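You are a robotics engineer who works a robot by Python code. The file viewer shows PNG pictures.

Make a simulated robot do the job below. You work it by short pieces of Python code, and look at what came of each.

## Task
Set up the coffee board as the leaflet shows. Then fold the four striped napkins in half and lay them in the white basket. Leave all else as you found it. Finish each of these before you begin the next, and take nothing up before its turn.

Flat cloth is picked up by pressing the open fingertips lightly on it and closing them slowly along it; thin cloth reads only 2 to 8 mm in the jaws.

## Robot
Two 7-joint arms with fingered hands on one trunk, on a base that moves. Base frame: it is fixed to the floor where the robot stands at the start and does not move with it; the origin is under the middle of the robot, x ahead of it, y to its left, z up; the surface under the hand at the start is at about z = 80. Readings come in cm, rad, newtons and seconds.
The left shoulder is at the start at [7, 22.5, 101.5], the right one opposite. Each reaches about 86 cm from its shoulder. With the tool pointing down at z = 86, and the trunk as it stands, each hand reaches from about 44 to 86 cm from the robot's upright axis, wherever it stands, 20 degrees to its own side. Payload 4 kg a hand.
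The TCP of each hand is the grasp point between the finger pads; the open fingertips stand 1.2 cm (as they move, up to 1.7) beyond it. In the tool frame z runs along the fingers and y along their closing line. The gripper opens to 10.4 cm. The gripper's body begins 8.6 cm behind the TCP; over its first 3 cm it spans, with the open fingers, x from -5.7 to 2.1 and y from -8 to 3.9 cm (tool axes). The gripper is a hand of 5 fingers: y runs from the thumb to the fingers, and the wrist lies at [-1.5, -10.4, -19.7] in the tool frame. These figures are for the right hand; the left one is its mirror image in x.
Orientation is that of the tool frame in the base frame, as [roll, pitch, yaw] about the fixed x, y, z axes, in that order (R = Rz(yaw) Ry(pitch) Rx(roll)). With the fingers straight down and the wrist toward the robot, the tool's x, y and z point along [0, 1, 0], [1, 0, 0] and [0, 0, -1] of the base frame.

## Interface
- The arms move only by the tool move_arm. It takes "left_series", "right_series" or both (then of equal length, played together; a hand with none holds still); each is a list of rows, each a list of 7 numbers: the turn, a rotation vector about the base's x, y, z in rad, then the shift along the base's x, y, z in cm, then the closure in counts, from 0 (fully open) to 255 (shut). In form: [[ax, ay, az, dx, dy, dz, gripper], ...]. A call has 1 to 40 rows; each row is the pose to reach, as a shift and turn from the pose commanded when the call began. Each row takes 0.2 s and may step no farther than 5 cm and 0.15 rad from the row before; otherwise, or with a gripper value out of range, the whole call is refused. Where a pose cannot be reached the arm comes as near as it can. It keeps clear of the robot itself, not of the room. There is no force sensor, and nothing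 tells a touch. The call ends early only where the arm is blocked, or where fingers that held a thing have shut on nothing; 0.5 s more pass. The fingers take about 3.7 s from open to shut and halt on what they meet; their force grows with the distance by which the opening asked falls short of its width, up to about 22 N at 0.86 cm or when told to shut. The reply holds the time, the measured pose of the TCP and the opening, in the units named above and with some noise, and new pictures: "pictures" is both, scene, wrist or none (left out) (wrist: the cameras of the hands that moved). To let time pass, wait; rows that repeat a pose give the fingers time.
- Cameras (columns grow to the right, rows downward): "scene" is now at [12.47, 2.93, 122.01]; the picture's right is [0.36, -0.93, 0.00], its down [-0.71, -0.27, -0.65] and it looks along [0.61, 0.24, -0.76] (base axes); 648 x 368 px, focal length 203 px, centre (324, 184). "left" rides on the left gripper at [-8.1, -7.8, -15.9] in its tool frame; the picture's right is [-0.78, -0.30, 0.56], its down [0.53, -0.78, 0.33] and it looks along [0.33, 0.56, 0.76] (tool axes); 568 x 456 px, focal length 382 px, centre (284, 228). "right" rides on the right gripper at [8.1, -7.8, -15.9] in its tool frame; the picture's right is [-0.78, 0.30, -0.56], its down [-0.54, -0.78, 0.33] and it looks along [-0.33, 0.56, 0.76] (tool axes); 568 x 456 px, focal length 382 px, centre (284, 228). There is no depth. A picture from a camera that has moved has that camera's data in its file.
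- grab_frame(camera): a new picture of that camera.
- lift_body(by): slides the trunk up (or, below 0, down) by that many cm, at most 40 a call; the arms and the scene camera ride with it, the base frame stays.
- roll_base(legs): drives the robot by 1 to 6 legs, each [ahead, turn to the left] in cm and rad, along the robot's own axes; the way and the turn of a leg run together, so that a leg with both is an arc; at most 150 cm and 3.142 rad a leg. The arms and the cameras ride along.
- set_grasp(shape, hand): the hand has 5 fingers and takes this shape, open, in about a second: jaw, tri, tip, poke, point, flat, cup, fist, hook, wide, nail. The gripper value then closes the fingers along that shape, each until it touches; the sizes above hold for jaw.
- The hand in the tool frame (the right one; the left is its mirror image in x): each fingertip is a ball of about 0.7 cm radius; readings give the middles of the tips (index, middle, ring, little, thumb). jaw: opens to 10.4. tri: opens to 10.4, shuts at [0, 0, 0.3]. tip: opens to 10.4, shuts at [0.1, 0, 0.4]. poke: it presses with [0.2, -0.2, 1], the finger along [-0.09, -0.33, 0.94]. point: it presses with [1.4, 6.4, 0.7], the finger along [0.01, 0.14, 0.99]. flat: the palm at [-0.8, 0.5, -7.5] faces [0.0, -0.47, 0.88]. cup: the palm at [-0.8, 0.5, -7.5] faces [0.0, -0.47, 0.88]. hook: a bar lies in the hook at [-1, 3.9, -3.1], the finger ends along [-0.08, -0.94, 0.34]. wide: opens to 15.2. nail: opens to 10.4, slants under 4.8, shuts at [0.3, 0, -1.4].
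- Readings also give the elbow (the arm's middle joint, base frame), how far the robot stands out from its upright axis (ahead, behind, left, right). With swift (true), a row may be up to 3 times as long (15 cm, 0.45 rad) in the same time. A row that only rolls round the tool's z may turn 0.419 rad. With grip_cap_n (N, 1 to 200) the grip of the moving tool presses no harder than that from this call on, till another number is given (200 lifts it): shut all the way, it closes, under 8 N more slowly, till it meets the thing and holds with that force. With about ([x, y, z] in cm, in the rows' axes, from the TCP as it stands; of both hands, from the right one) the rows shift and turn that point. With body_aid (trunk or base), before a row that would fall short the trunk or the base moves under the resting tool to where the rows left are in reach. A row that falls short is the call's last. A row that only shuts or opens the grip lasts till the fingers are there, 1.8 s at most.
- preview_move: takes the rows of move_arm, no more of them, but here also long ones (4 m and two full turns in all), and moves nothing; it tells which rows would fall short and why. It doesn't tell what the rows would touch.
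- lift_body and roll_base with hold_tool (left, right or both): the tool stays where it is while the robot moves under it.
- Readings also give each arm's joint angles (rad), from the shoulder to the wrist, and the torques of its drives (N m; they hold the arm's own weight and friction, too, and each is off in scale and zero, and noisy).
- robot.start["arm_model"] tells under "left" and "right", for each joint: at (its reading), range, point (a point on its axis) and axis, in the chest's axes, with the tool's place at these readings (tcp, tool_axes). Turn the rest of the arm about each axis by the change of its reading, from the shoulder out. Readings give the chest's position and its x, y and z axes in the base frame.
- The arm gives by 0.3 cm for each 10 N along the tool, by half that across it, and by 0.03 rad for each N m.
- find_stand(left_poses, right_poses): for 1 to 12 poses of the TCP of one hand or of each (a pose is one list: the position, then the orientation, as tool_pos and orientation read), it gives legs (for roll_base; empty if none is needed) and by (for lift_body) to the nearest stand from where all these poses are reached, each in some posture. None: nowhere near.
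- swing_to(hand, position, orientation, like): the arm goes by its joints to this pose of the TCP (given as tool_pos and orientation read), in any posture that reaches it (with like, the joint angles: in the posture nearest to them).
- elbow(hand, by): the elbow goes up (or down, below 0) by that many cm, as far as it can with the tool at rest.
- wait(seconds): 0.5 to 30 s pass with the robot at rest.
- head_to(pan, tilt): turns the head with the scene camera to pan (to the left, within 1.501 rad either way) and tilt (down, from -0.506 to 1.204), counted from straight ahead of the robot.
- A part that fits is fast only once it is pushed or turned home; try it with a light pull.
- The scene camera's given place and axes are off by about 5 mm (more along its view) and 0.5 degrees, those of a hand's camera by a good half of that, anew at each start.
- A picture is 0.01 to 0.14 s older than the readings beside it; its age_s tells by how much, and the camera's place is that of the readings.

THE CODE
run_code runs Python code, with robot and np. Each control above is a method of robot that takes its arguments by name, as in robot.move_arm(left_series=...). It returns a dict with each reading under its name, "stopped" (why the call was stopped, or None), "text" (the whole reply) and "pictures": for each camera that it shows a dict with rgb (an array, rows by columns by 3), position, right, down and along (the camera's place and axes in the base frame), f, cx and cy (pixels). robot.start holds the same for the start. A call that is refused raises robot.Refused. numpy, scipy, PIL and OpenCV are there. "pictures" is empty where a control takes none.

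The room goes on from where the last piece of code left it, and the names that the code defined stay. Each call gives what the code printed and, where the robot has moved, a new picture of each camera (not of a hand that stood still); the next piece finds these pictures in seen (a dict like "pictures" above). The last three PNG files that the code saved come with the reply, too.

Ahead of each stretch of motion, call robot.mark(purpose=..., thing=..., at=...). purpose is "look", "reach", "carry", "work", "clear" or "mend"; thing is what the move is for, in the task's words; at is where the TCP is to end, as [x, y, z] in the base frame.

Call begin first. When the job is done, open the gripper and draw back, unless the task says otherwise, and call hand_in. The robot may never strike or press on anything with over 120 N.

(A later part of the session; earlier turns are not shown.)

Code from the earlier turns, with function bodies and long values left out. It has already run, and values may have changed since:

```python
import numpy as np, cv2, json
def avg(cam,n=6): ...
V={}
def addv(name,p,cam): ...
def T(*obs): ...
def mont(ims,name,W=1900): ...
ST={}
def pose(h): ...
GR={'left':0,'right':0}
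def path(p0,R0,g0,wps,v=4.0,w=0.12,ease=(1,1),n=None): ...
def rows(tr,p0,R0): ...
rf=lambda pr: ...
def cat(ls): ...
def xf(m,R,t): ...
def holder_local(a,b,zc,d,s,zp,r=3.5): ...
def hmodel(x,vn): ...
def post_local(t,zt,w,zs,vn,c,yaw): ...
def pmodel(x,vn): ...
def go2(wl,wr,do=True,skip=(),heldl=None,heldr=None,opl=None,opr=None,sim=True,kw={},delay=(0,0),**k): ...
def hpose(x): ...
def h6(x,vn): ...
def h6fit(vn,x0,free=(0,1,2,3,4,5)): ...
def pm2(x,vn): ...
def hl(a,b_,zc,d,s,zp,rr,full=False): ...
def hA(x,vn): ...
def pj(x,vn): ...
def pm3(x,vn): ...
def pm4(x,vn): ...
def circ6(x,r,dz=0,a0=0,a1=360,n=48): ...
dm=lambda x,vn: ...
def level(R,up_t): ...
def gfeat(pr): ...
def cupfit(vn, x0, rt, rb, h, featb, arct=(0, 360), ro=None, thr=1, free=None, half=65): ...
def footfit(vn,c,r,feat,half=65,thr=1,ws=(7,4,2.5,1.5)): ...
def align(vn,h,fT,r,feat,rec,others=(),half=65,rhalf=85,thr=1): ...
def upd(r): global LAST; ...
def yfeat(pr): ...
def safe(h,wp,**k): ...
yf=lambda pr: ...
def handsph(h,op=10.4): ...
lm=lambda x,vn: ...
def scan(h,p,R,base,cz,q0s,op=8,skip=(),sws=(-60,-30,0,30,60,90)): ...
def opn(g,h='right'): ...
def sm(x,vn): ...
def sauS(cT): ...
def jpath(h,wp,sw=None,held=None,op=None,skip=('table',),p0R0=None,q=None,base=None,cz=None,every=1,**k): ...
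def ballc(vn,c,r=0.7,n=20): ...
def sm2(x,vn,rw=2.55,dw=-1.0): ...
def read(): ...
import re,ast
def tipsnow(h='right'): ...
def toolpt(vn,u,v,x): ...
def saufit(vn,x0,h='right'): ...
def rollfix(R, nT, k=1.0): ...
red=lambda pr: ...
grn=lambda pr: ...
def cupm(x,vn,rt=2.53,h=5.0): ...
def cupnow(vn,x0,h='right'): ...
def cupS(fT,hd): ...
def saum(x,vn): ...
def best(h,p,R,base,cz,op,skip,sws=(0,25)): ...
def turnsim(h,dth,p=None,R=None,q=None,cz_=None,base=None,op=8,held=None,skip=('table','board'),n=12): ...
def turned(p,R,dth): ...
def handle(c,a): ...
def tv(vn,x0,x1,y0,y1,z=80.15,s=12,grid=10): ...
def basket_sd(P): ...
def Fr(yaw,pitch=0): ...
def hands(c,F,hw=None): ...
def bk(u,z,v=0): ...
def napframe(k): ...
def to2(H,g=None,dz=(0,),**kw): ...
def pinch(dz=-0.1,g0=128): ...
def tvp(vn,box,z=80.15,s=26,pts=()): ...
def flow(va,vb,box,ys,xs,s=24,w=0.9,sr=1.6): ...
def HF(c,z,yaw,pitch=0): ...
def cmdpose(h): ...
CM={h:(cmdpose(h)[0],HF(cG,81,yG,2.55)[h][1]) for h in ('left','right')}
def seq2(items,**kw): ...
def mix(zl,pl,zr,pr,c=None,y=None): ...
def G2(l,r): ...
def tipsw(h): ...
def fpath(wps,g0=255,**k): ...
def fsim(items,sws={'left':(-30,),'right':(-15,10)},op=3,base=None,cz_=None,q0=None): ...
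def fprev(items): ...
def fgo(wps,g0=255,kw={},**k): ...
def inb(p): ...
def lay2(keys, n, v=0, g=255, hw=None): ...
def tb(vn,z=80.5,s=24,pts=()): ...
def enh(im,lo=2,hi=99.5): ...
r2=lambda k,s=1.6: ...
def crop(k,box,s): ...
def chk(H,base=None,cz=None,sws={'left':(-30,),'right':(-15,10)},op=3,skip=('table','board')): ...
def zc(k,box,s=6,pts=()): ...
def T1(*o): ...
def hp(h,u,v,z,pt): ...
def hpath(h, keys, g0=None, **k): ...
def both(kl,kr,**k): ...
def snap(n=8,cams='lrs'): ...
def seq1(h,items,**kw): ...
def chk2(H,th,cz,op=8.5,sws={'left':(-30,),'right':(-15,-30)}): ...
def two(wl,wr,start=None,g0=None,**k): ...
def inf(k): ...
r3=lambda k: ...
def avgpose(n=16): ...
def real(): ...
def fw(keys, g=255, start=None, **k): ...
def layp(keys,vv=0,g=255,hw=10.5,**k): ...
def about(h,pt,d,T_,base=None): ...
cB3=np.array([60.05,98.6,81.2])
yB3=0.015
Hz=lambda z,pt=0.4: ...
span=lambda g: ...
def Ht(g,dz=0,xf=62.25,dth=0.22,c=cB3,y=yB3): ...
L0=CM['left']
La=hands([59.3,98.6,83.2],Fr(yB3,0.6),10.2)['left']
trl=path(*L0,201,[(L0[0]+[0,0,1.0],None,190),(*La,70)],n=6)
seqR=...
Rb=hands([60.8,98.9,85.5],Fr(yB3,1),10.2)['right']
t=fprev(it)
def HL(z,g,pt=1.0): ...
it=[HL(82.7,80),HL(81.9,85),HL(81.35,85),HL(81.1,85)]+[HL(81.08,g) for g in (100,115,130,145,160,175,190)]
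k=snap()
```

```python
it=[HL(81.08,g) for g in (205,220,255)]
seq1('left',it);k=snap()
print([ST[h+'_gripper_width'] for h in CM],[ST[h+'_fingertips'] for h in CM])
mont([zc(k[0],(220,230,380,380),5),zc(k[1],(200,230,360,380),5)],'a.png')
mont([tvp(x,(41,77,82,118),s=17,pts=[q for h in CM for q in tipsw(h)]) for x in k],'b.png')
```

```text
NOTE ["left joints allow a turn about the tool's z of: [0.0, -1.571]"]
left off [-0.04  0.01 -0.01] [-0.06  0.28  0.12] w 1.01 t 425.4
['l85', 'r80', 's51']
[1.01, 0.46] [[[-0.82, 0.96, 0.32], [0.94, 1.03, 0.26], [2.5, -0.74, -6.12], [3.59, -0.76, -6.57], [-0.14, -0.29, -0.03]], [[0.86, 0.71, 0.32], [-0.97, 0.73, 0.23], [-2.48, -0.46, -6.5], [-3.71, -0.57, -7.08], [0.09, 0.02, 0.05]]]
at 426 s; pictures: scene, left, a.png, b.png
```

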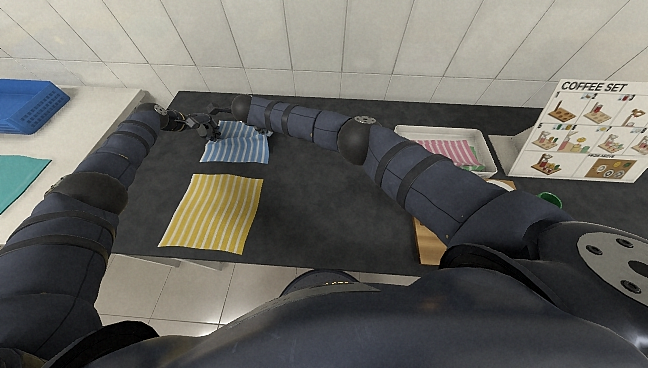

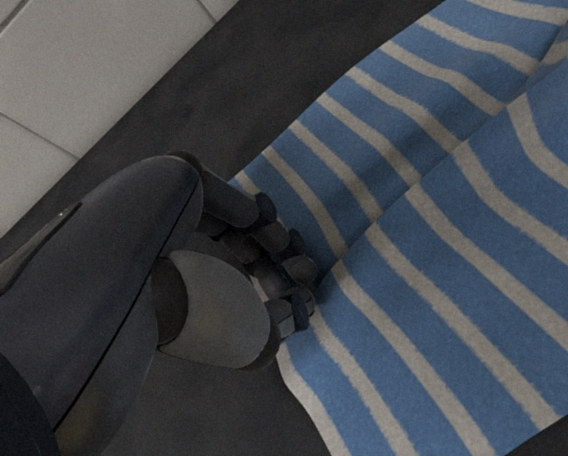

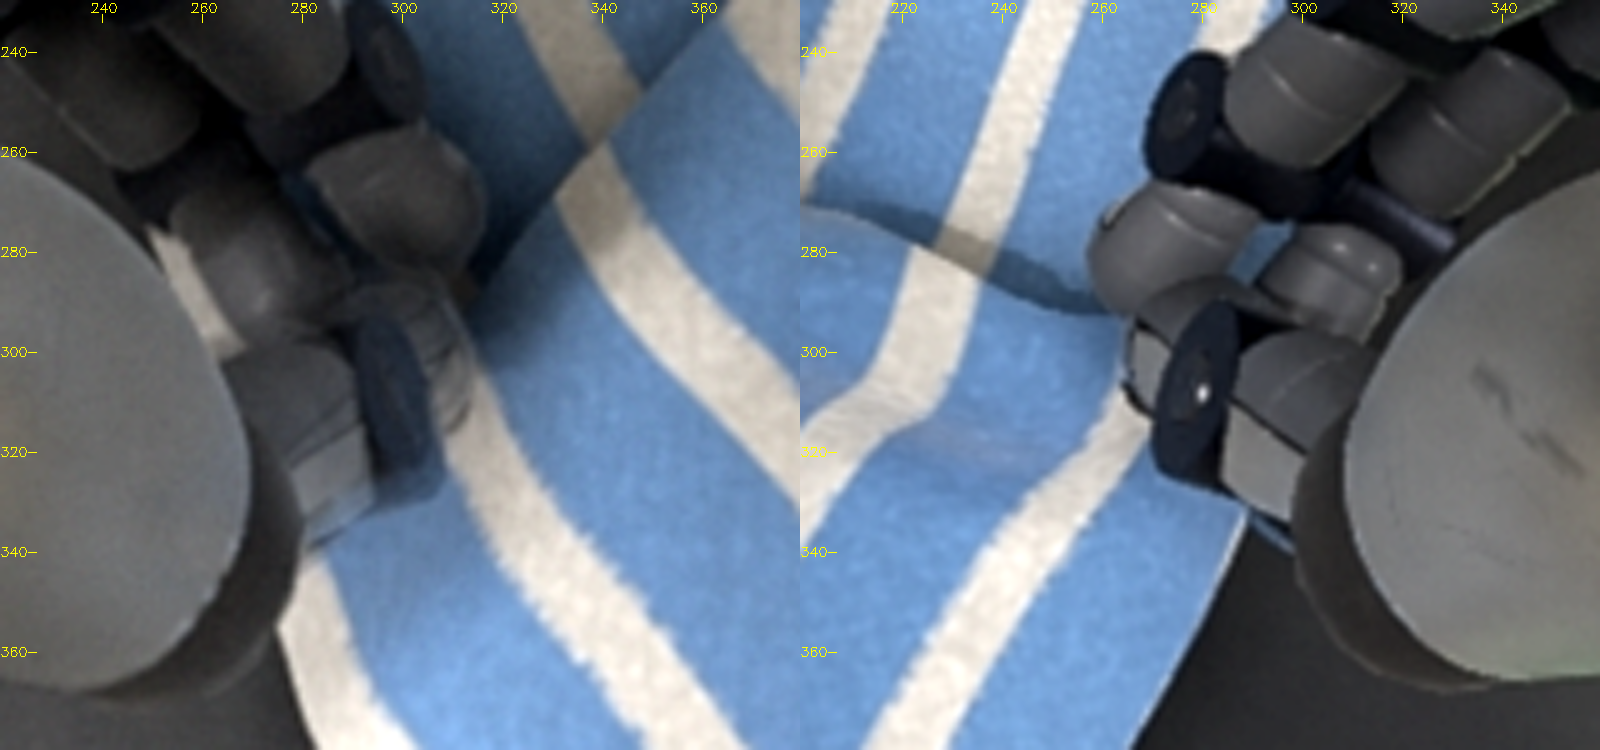

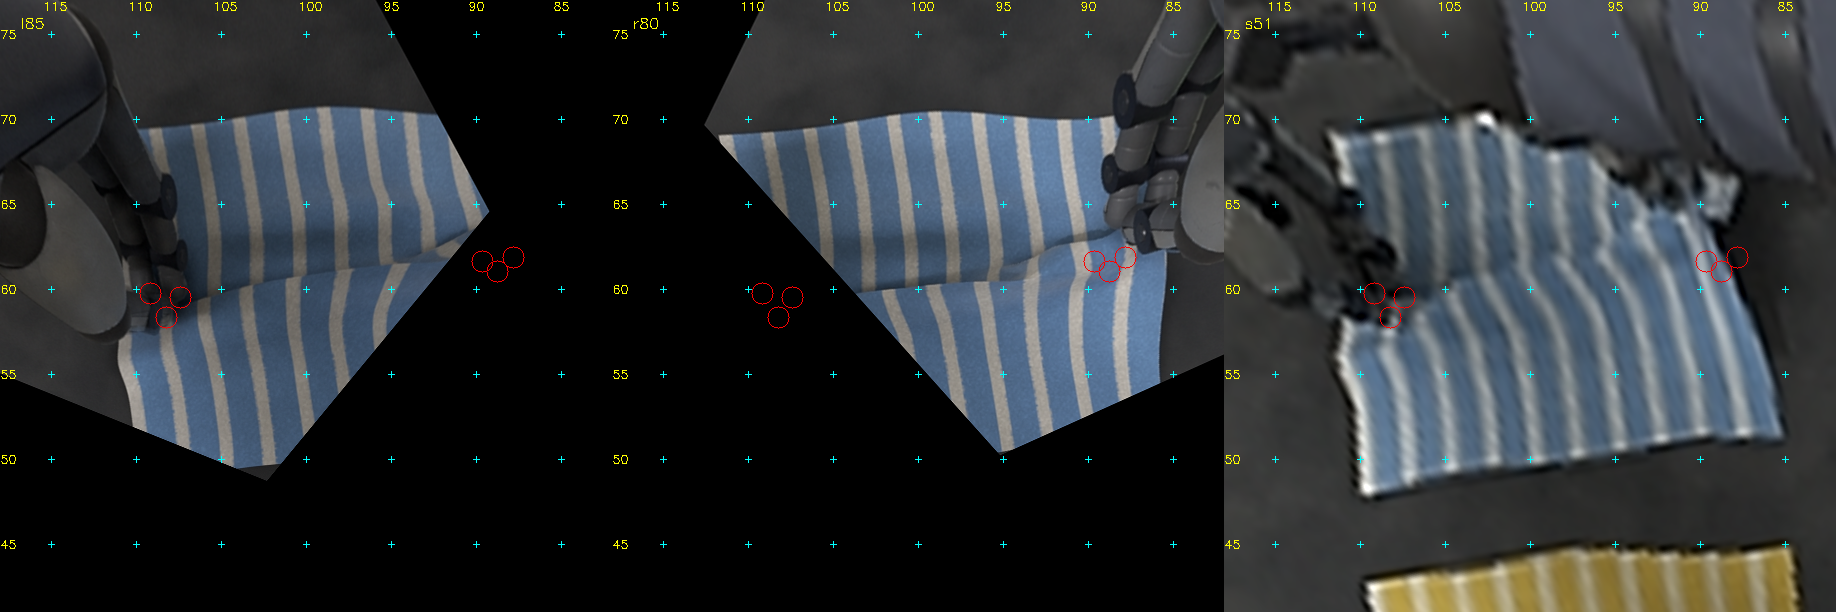

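```python
robot.mark(purpose='work',thing='blue napkin',at=[61.,94.,99.])
it=fw([([59.8,98.4,87.5],0.09,1,10.15),([60.2,97.5,94],0.1,2,10.15),([61,94,99],0.15,6,10.2)],v=2.4)
t=fprev(it);print(len(it),t);assert 'every row is in reach' in t
seq2(it);k=snap();real()
mont([r2(k[0]),r2(k[1]),zc(k[2],(180,60,340,190),6)],'a.png')
```

```text
10 every row is in reach
NOTE ["left joints allow a turn about the tool's z of: [0.175, -1.571]", "right joints allow a turn about the tool's z of: [0.349, -1.571]", 'stopped in row 3 (left hand): the held thing left the tool; the commanded pose is now the measured one']
stop stopped in row 3 (left hand): the held thing left the tool; the commanded pose is now the measured one 0.0 0.46
NOTE ["left joints allow a turn about the tool's z of: [0.873, -1.92]", "right joints allow a turn about the tool's z of: [1.047, -1.745]"]
left off [ 0.    0.   -0.03] [ 0.16  0.17 -0.04] w 0.0 y [ 0.14  0.33 -0.75] z [98.68 98.55 98.53]
right off [ 0.01  0.04 -0.01] [ 0.02  0.17 -0.05] w 0.46 y [0.71 0.73 0.02] z [98.81 98.76 98.95]
t 428.6 elb [47.0, 47.1, 116.0]
['l86', 'r81', 's52']
left sw -13 [ 1.33  0.71 -1.25  1.19  1.32 -0.9   0.14] [(24.0, 'wall', 8), (54.3, 'holder', 68), (55.1, 'post', 68)]
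right sw -11 [ 1.41  0.11 -1.44  1.24  0.69 -1.33  1.33] [(13.1, 'holder', 64), (13.3, 'post', 64), (17.9, 'dripB', 64)]
at 429 s; pictures: scene, right, left, a.png
```

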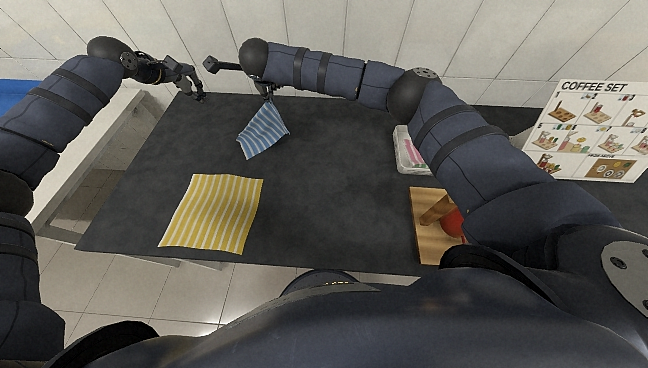

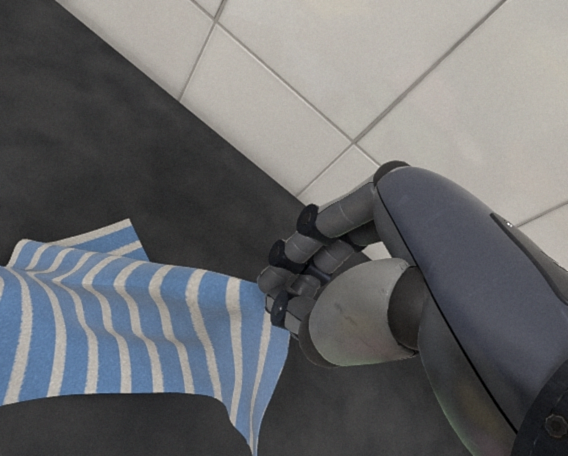

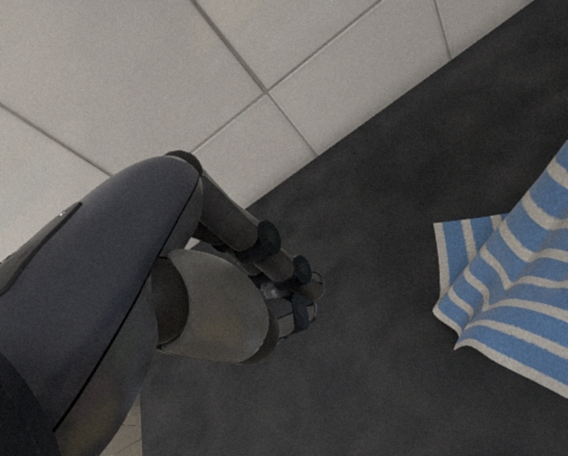

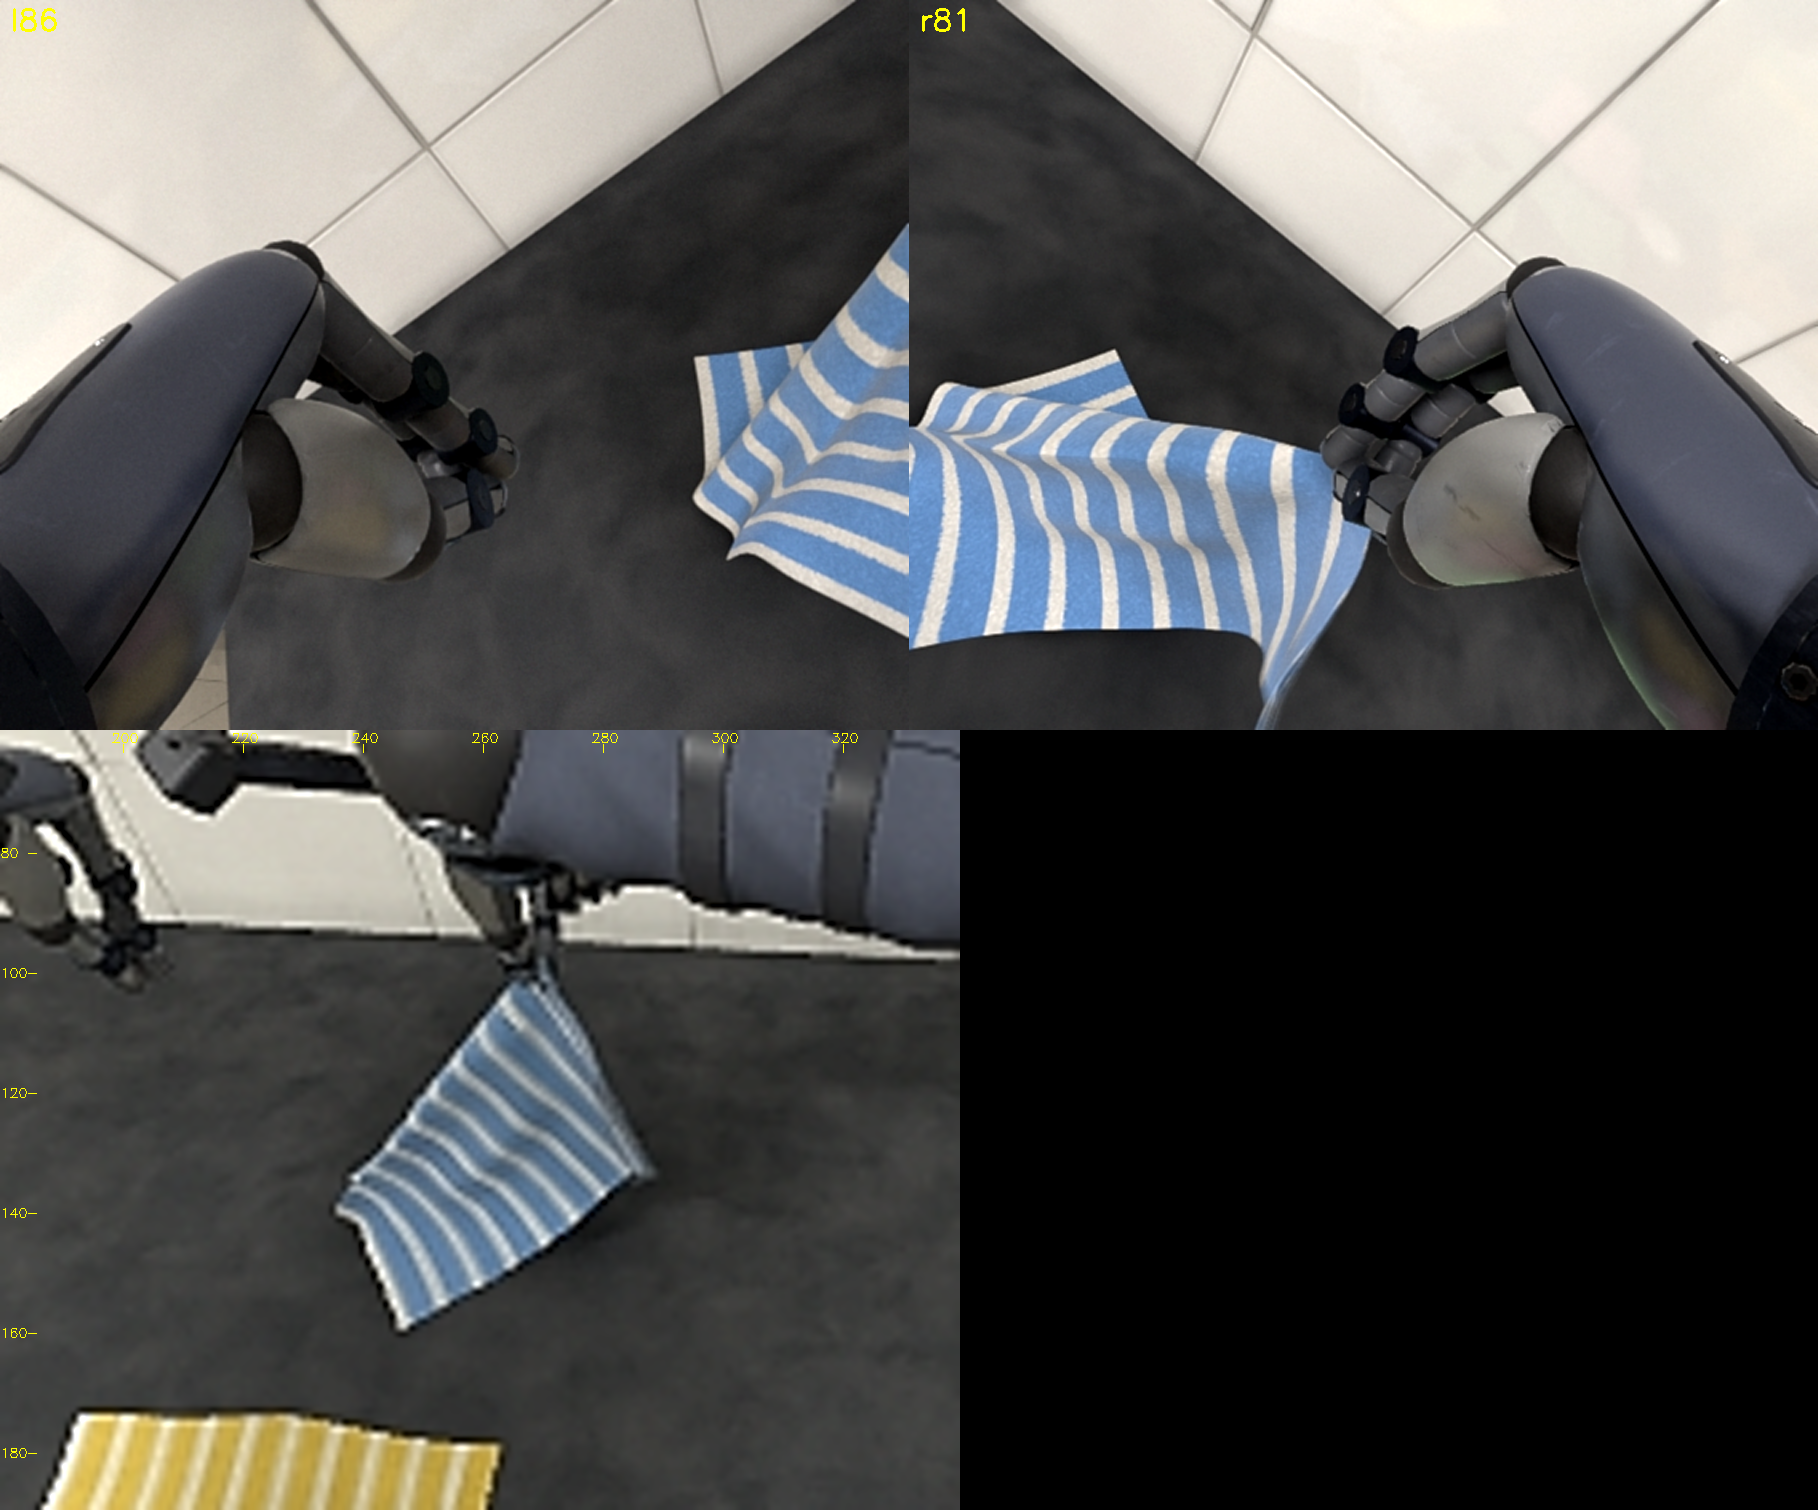

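```python
addv('l86',avg('left',14),'left');addv('r81',avg('right',14),'right');addv('s52',avg('scene',14),'scene')
mont([zc('l86',(410,190,568,420),4),zc('r81',(0,200,160,420),4),zc('s52',(225,115,275,170),12)],'a.png')
mont([tvp(x,(45,77,76,108),s=19) for x in ('l86','r81','s52')],'b.png')
print(V['l86']['position'],V['r81']['position'])
```

```text
[ 50.36  96.87 114.54] [ 51.68  88.13 114.59]
at 430 s; pictures: a.png, b.png
```

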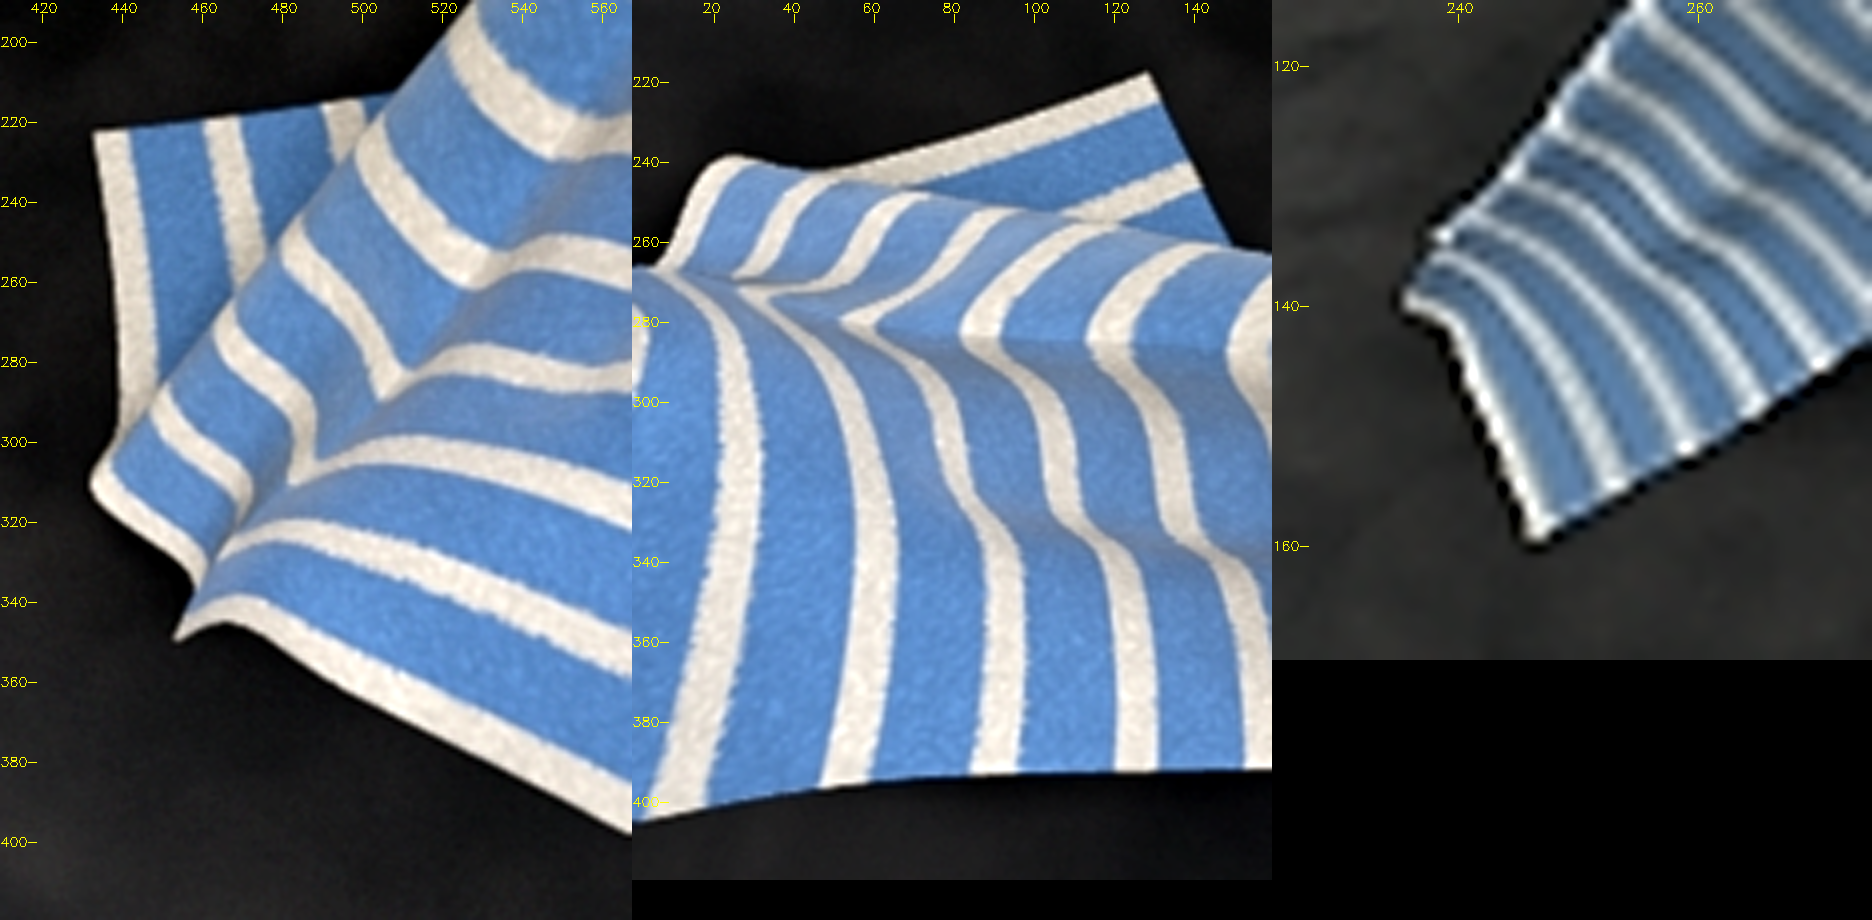

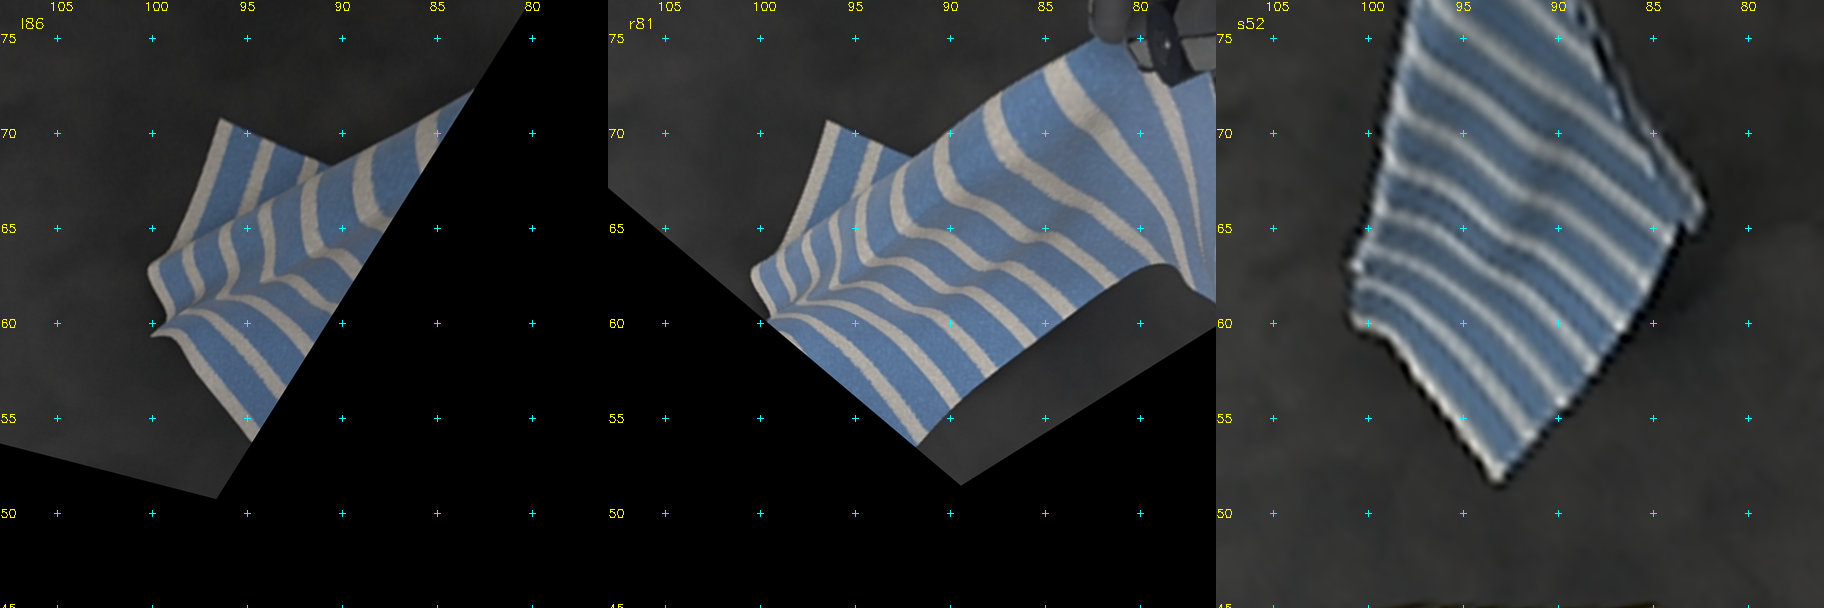

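```python
def T2(*o):
    X,e=T(*[(n,u*3,v*3) for n,u,v in o]);return np.round(X,2),round(e,2)
print('far corner',T2(('l86',432.6,222),('r81',128.5,217.5)))
print('crest edge',T2(('l86',433,310),('r81',21,240)))
print('crest s2',T2(('l86',448,290),('r81',44,243)))
print('crest s3',T2(('l86',464,270),('r81',68,248)))
print('valley s3',T2(('l86',485,309),('r81',32,273)))
print('valley s4',T2(('l86',507,287),('r81',56,280)))
print('ridge1 edge',T2(('l86',453,349),('s52',235.3,139.5)))
print('ridge1 s2',T2(('l86',485,322),('s52',238,135.8)))
print('ridge1 s2b',T2(('l86',485,322),('r81',14,272)))
```

```text
far corner (array([70.47, 96.45, 80.79]), np.float64(0.8))
crest edge (array([62.23, 99.97, 81.86]), np.float64(1.5))
crest s2 (array([62.45, 98.1 , 83.95]), np.float64(1.4))
crest s3 (array([62.82, 96.36, 85.29]), np.float64(1.4))
valley s3 (array([59.86, 96.51, 84.95]), np.float64(0.2))
valley s4 (array([59.96, 94.68, 86.89]), np.float64(0.2))
ridge1 edge (array([58.97, 99.96, 81.87]), np.float64(0.1))
ridge1 s2 (array([58.64, 97.18, 85.11]), np.float64(5.9))
ridge1 s2b (array([58.82, 96.96, 86.  ]), np.float64(1.3))
at 430 s; pictures: none, as the robot has not moved
```

```python
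robot.mark(purpose='mend',thing='blue napkin',at=[60.8,97.4,83.1])
RL=hands([0,0,0],Fr(0.08,1))['left'][1]
tr=path(*CM['left'],255,[([60.4,101,92.5],RL,130),([60.8,97.9,86.5],RL,100),([60.8,97.4,83.1],RL,100)],v=2.2)
it=[({'left':a[:2],'right':CM['right']},{'left':int(a[2]),'right':255}) for a in tr]
it=[({'left':CM['left'],'right':CM['right']},{'left':225,'right':255})]*0+it
t=fprev(it);print(len(it),t);assert 'every row is in reach' in t
seq1('left',it);k=snap();print([ST[h+'_gripper_width'] for h in CM])
mont([r2(k[0]),r2(k[1]),zc(k[2],(200,90,310,180),8)],'a.png')
```

```text
10 every row is in reach
NOTE ["left joints allow a turn about the tool's z of: [0.524, -1.571]"]
left off [ 0.01  0.05 -0.01] [ 0.08 -0.13  0.03] w 6.14 t 432.6
['l87', 'r82', 's53']
[6.14, 0.46]
at 433 s; pictures: scene, left, a.png
```

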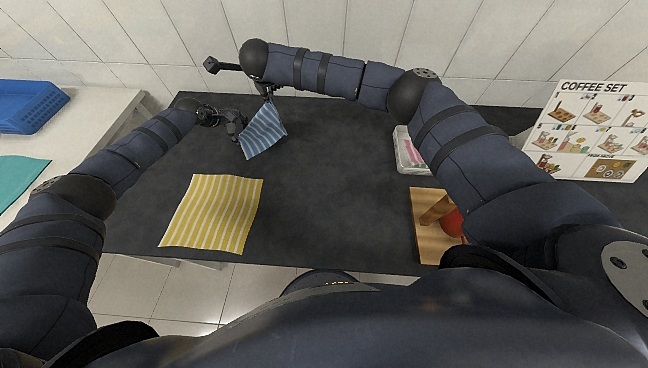

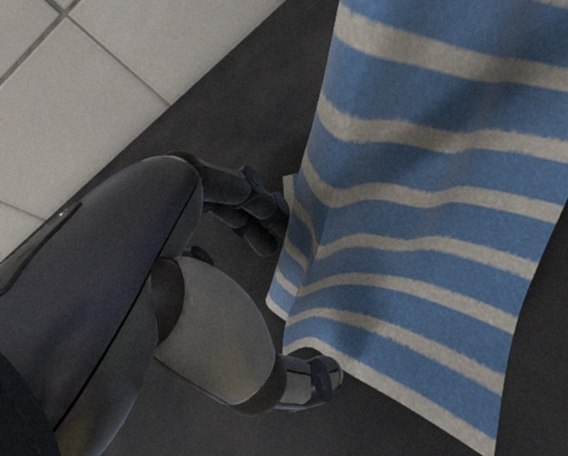

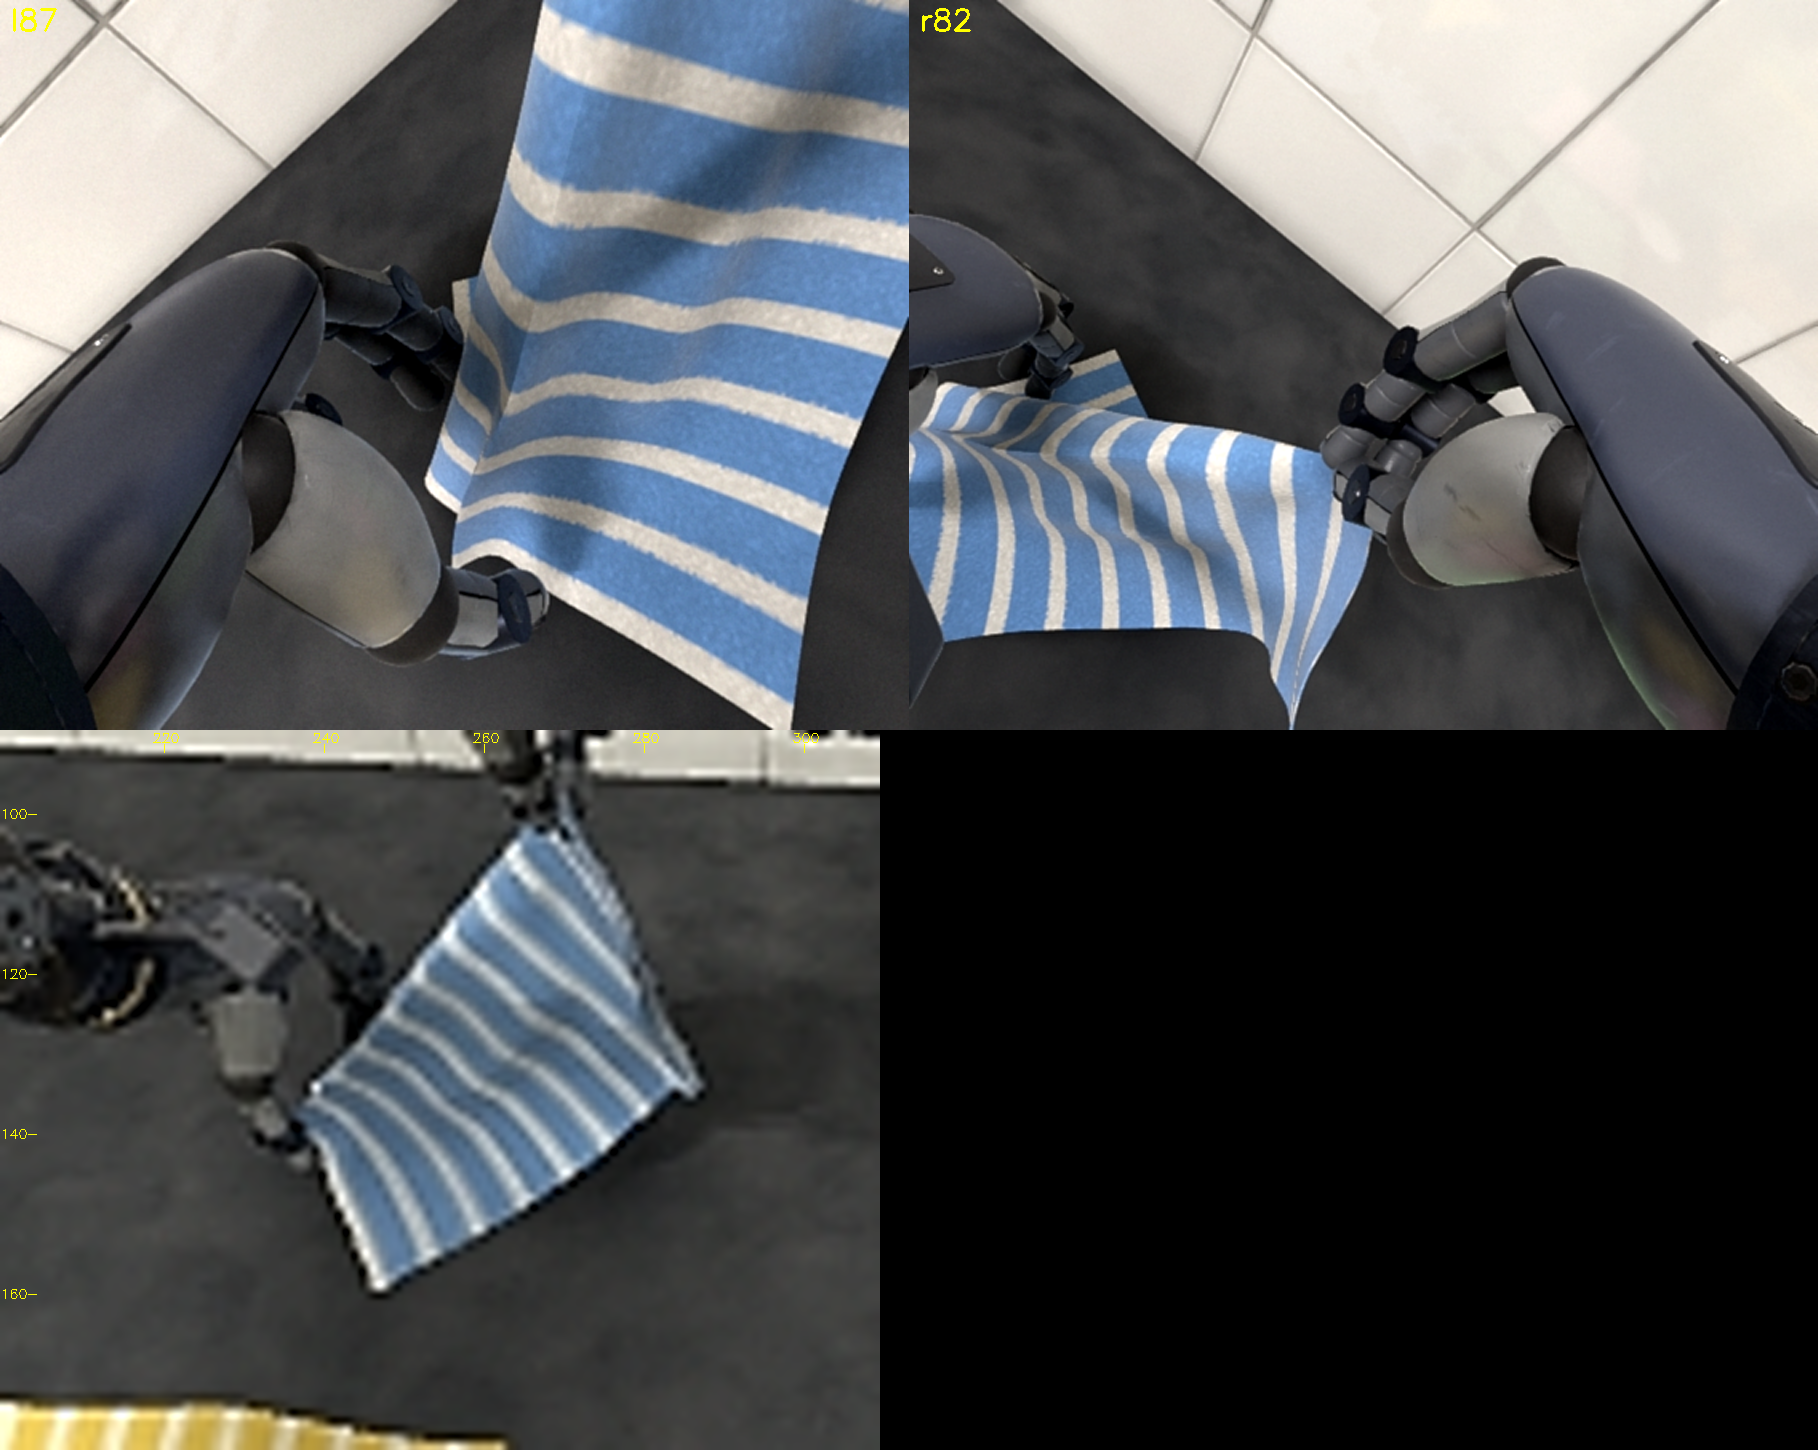

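```python
P0=CM['left'][0]
it=[({'left':(P0+[0,-0.3*min(1,(i+1)/3),0],RL),'right':CM['right']},{'left':g,'right':255}) for i,g in enumerate((130,160,190,220,255))]
seq1('left',it);k=snap();print([ST[h+'_gripper_width'] for h in CM],ST['left_fingertips'])
mont([r2(k[0]),r2(k[1]),zc(k[0],(220,200,400,400),4),zc(k[2],(200,90,310,180),8)],'a.png')
```

```text
NOTE ["left joints allow a turn about the tool's z of: [0.698, -1.571]"]
left off [ 0.02  0.04 -0.01] [ 0.08 -0.13  0.03] w 0.9 t 434.7
['l88', 'r83', 's54']
[0.9, 0.46] [[-0.87, 0.85, 0.25], [0.81, 0.81, 0.21], [2.4, -0.82, -6.2], [3.57, -0.83, -6.83], [-0.17, -0.63, 0.01]]
at 435 s; pictures: scene, left, a.png
```

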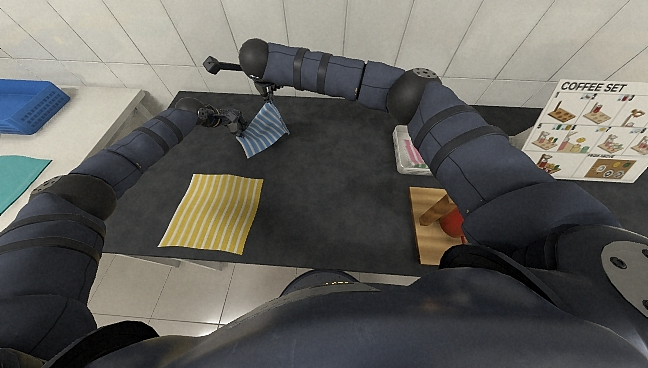

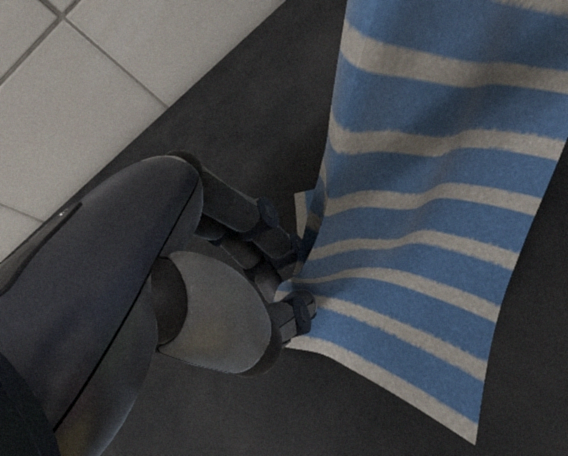

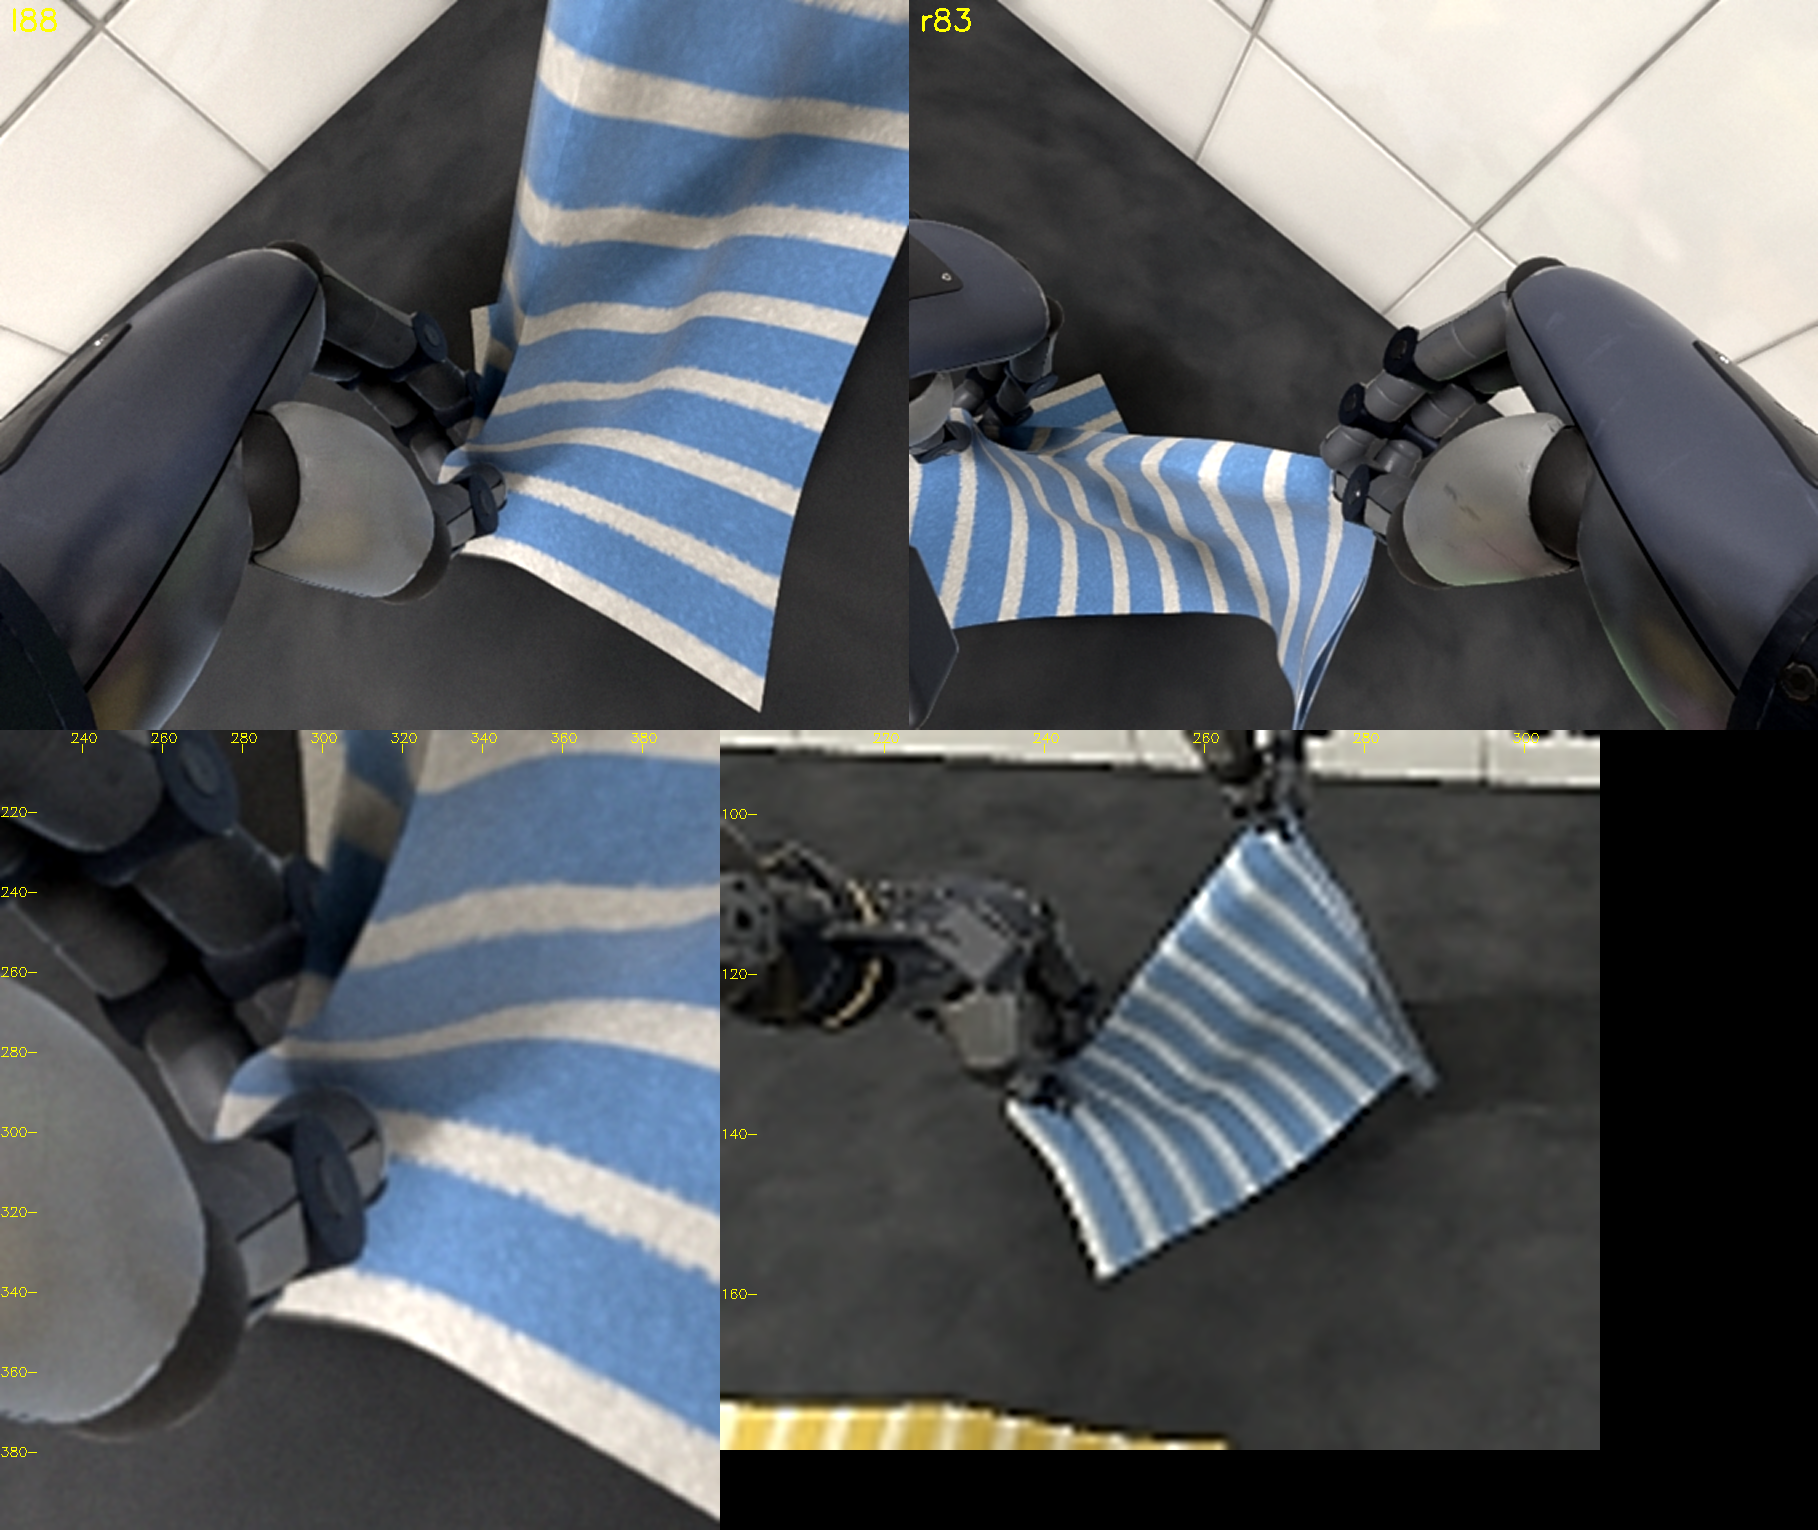

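```python
def run(items,hs=('left','right'),resume=False,**kw):
    i=0;gg=lambda g,h:g[h] if isinstance(g,dict) else g
    while i<len(items):
        r=upd(robot.move_arm(**{h+'_series':rows([(H[h][0],H[h][1],gg(g,h)) for H,g in items[i:]],*CM[h]) for h in hs},**kw))
        if not r['stopped']:
            for h in hs: CM[h]=items[-1][0][h];GR[h]=gg(items[-1][1],h)
            break
        print('STOP',r['stopped'])
        for h in hs: CM[h]=cmdpose(h)
        if not resume or 'left the tool' not in r['stopped']: break
        i+=int(re.search(r'row (\d+)',r['stopped']).group(1))
    print('w',[ST[h+'_gripper_width'] for h in CM],'off',[np.round(pose(h)[0]-CM[h][0],2) for h in hs],'t',ST['time_s']);return not r['stopped']
robot.mark(purpose='mend',thing='blue napkin',at=[59.5,104.1,99.])
Pr=CM['right'][0];HLe=hands([61,94,99],Fr(0.15,6),10.2)['left']
def arc(f):
    a=CM['left'][0]-Pr;b=HLe[0]-Pr;d=(1-f)*a+f*b;return Pr+d/np.linalg.norm(d)*20.3
tr=path(*CM['left'],255,[(arc(0.3),RL,255),(arc(0.65),RL,255),(*HLe,255)],v=2.2)
it=[({'left':a[:2],'right':CM['right']},255) for a in tr]
t=fprev(it);print(len(it),t);assert 'every row is in reach' in t
run(it,('left',));k=snap()
mont([r2(k[0]),r2(k[1]),zc(k[2],(180,70,310,170),8)],'a.png')
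```

```text
10 every row is in reach
NOTE ["left joints allow a turn about the tool's z of: [0.873, -1.92]"]
w [0.32, 0.44] off [array([ 0.05, -0.01,  0.02])] t 438.0
['l89', 'r84', 's55']
at 438 s; pictures: scene, left, a.png
```

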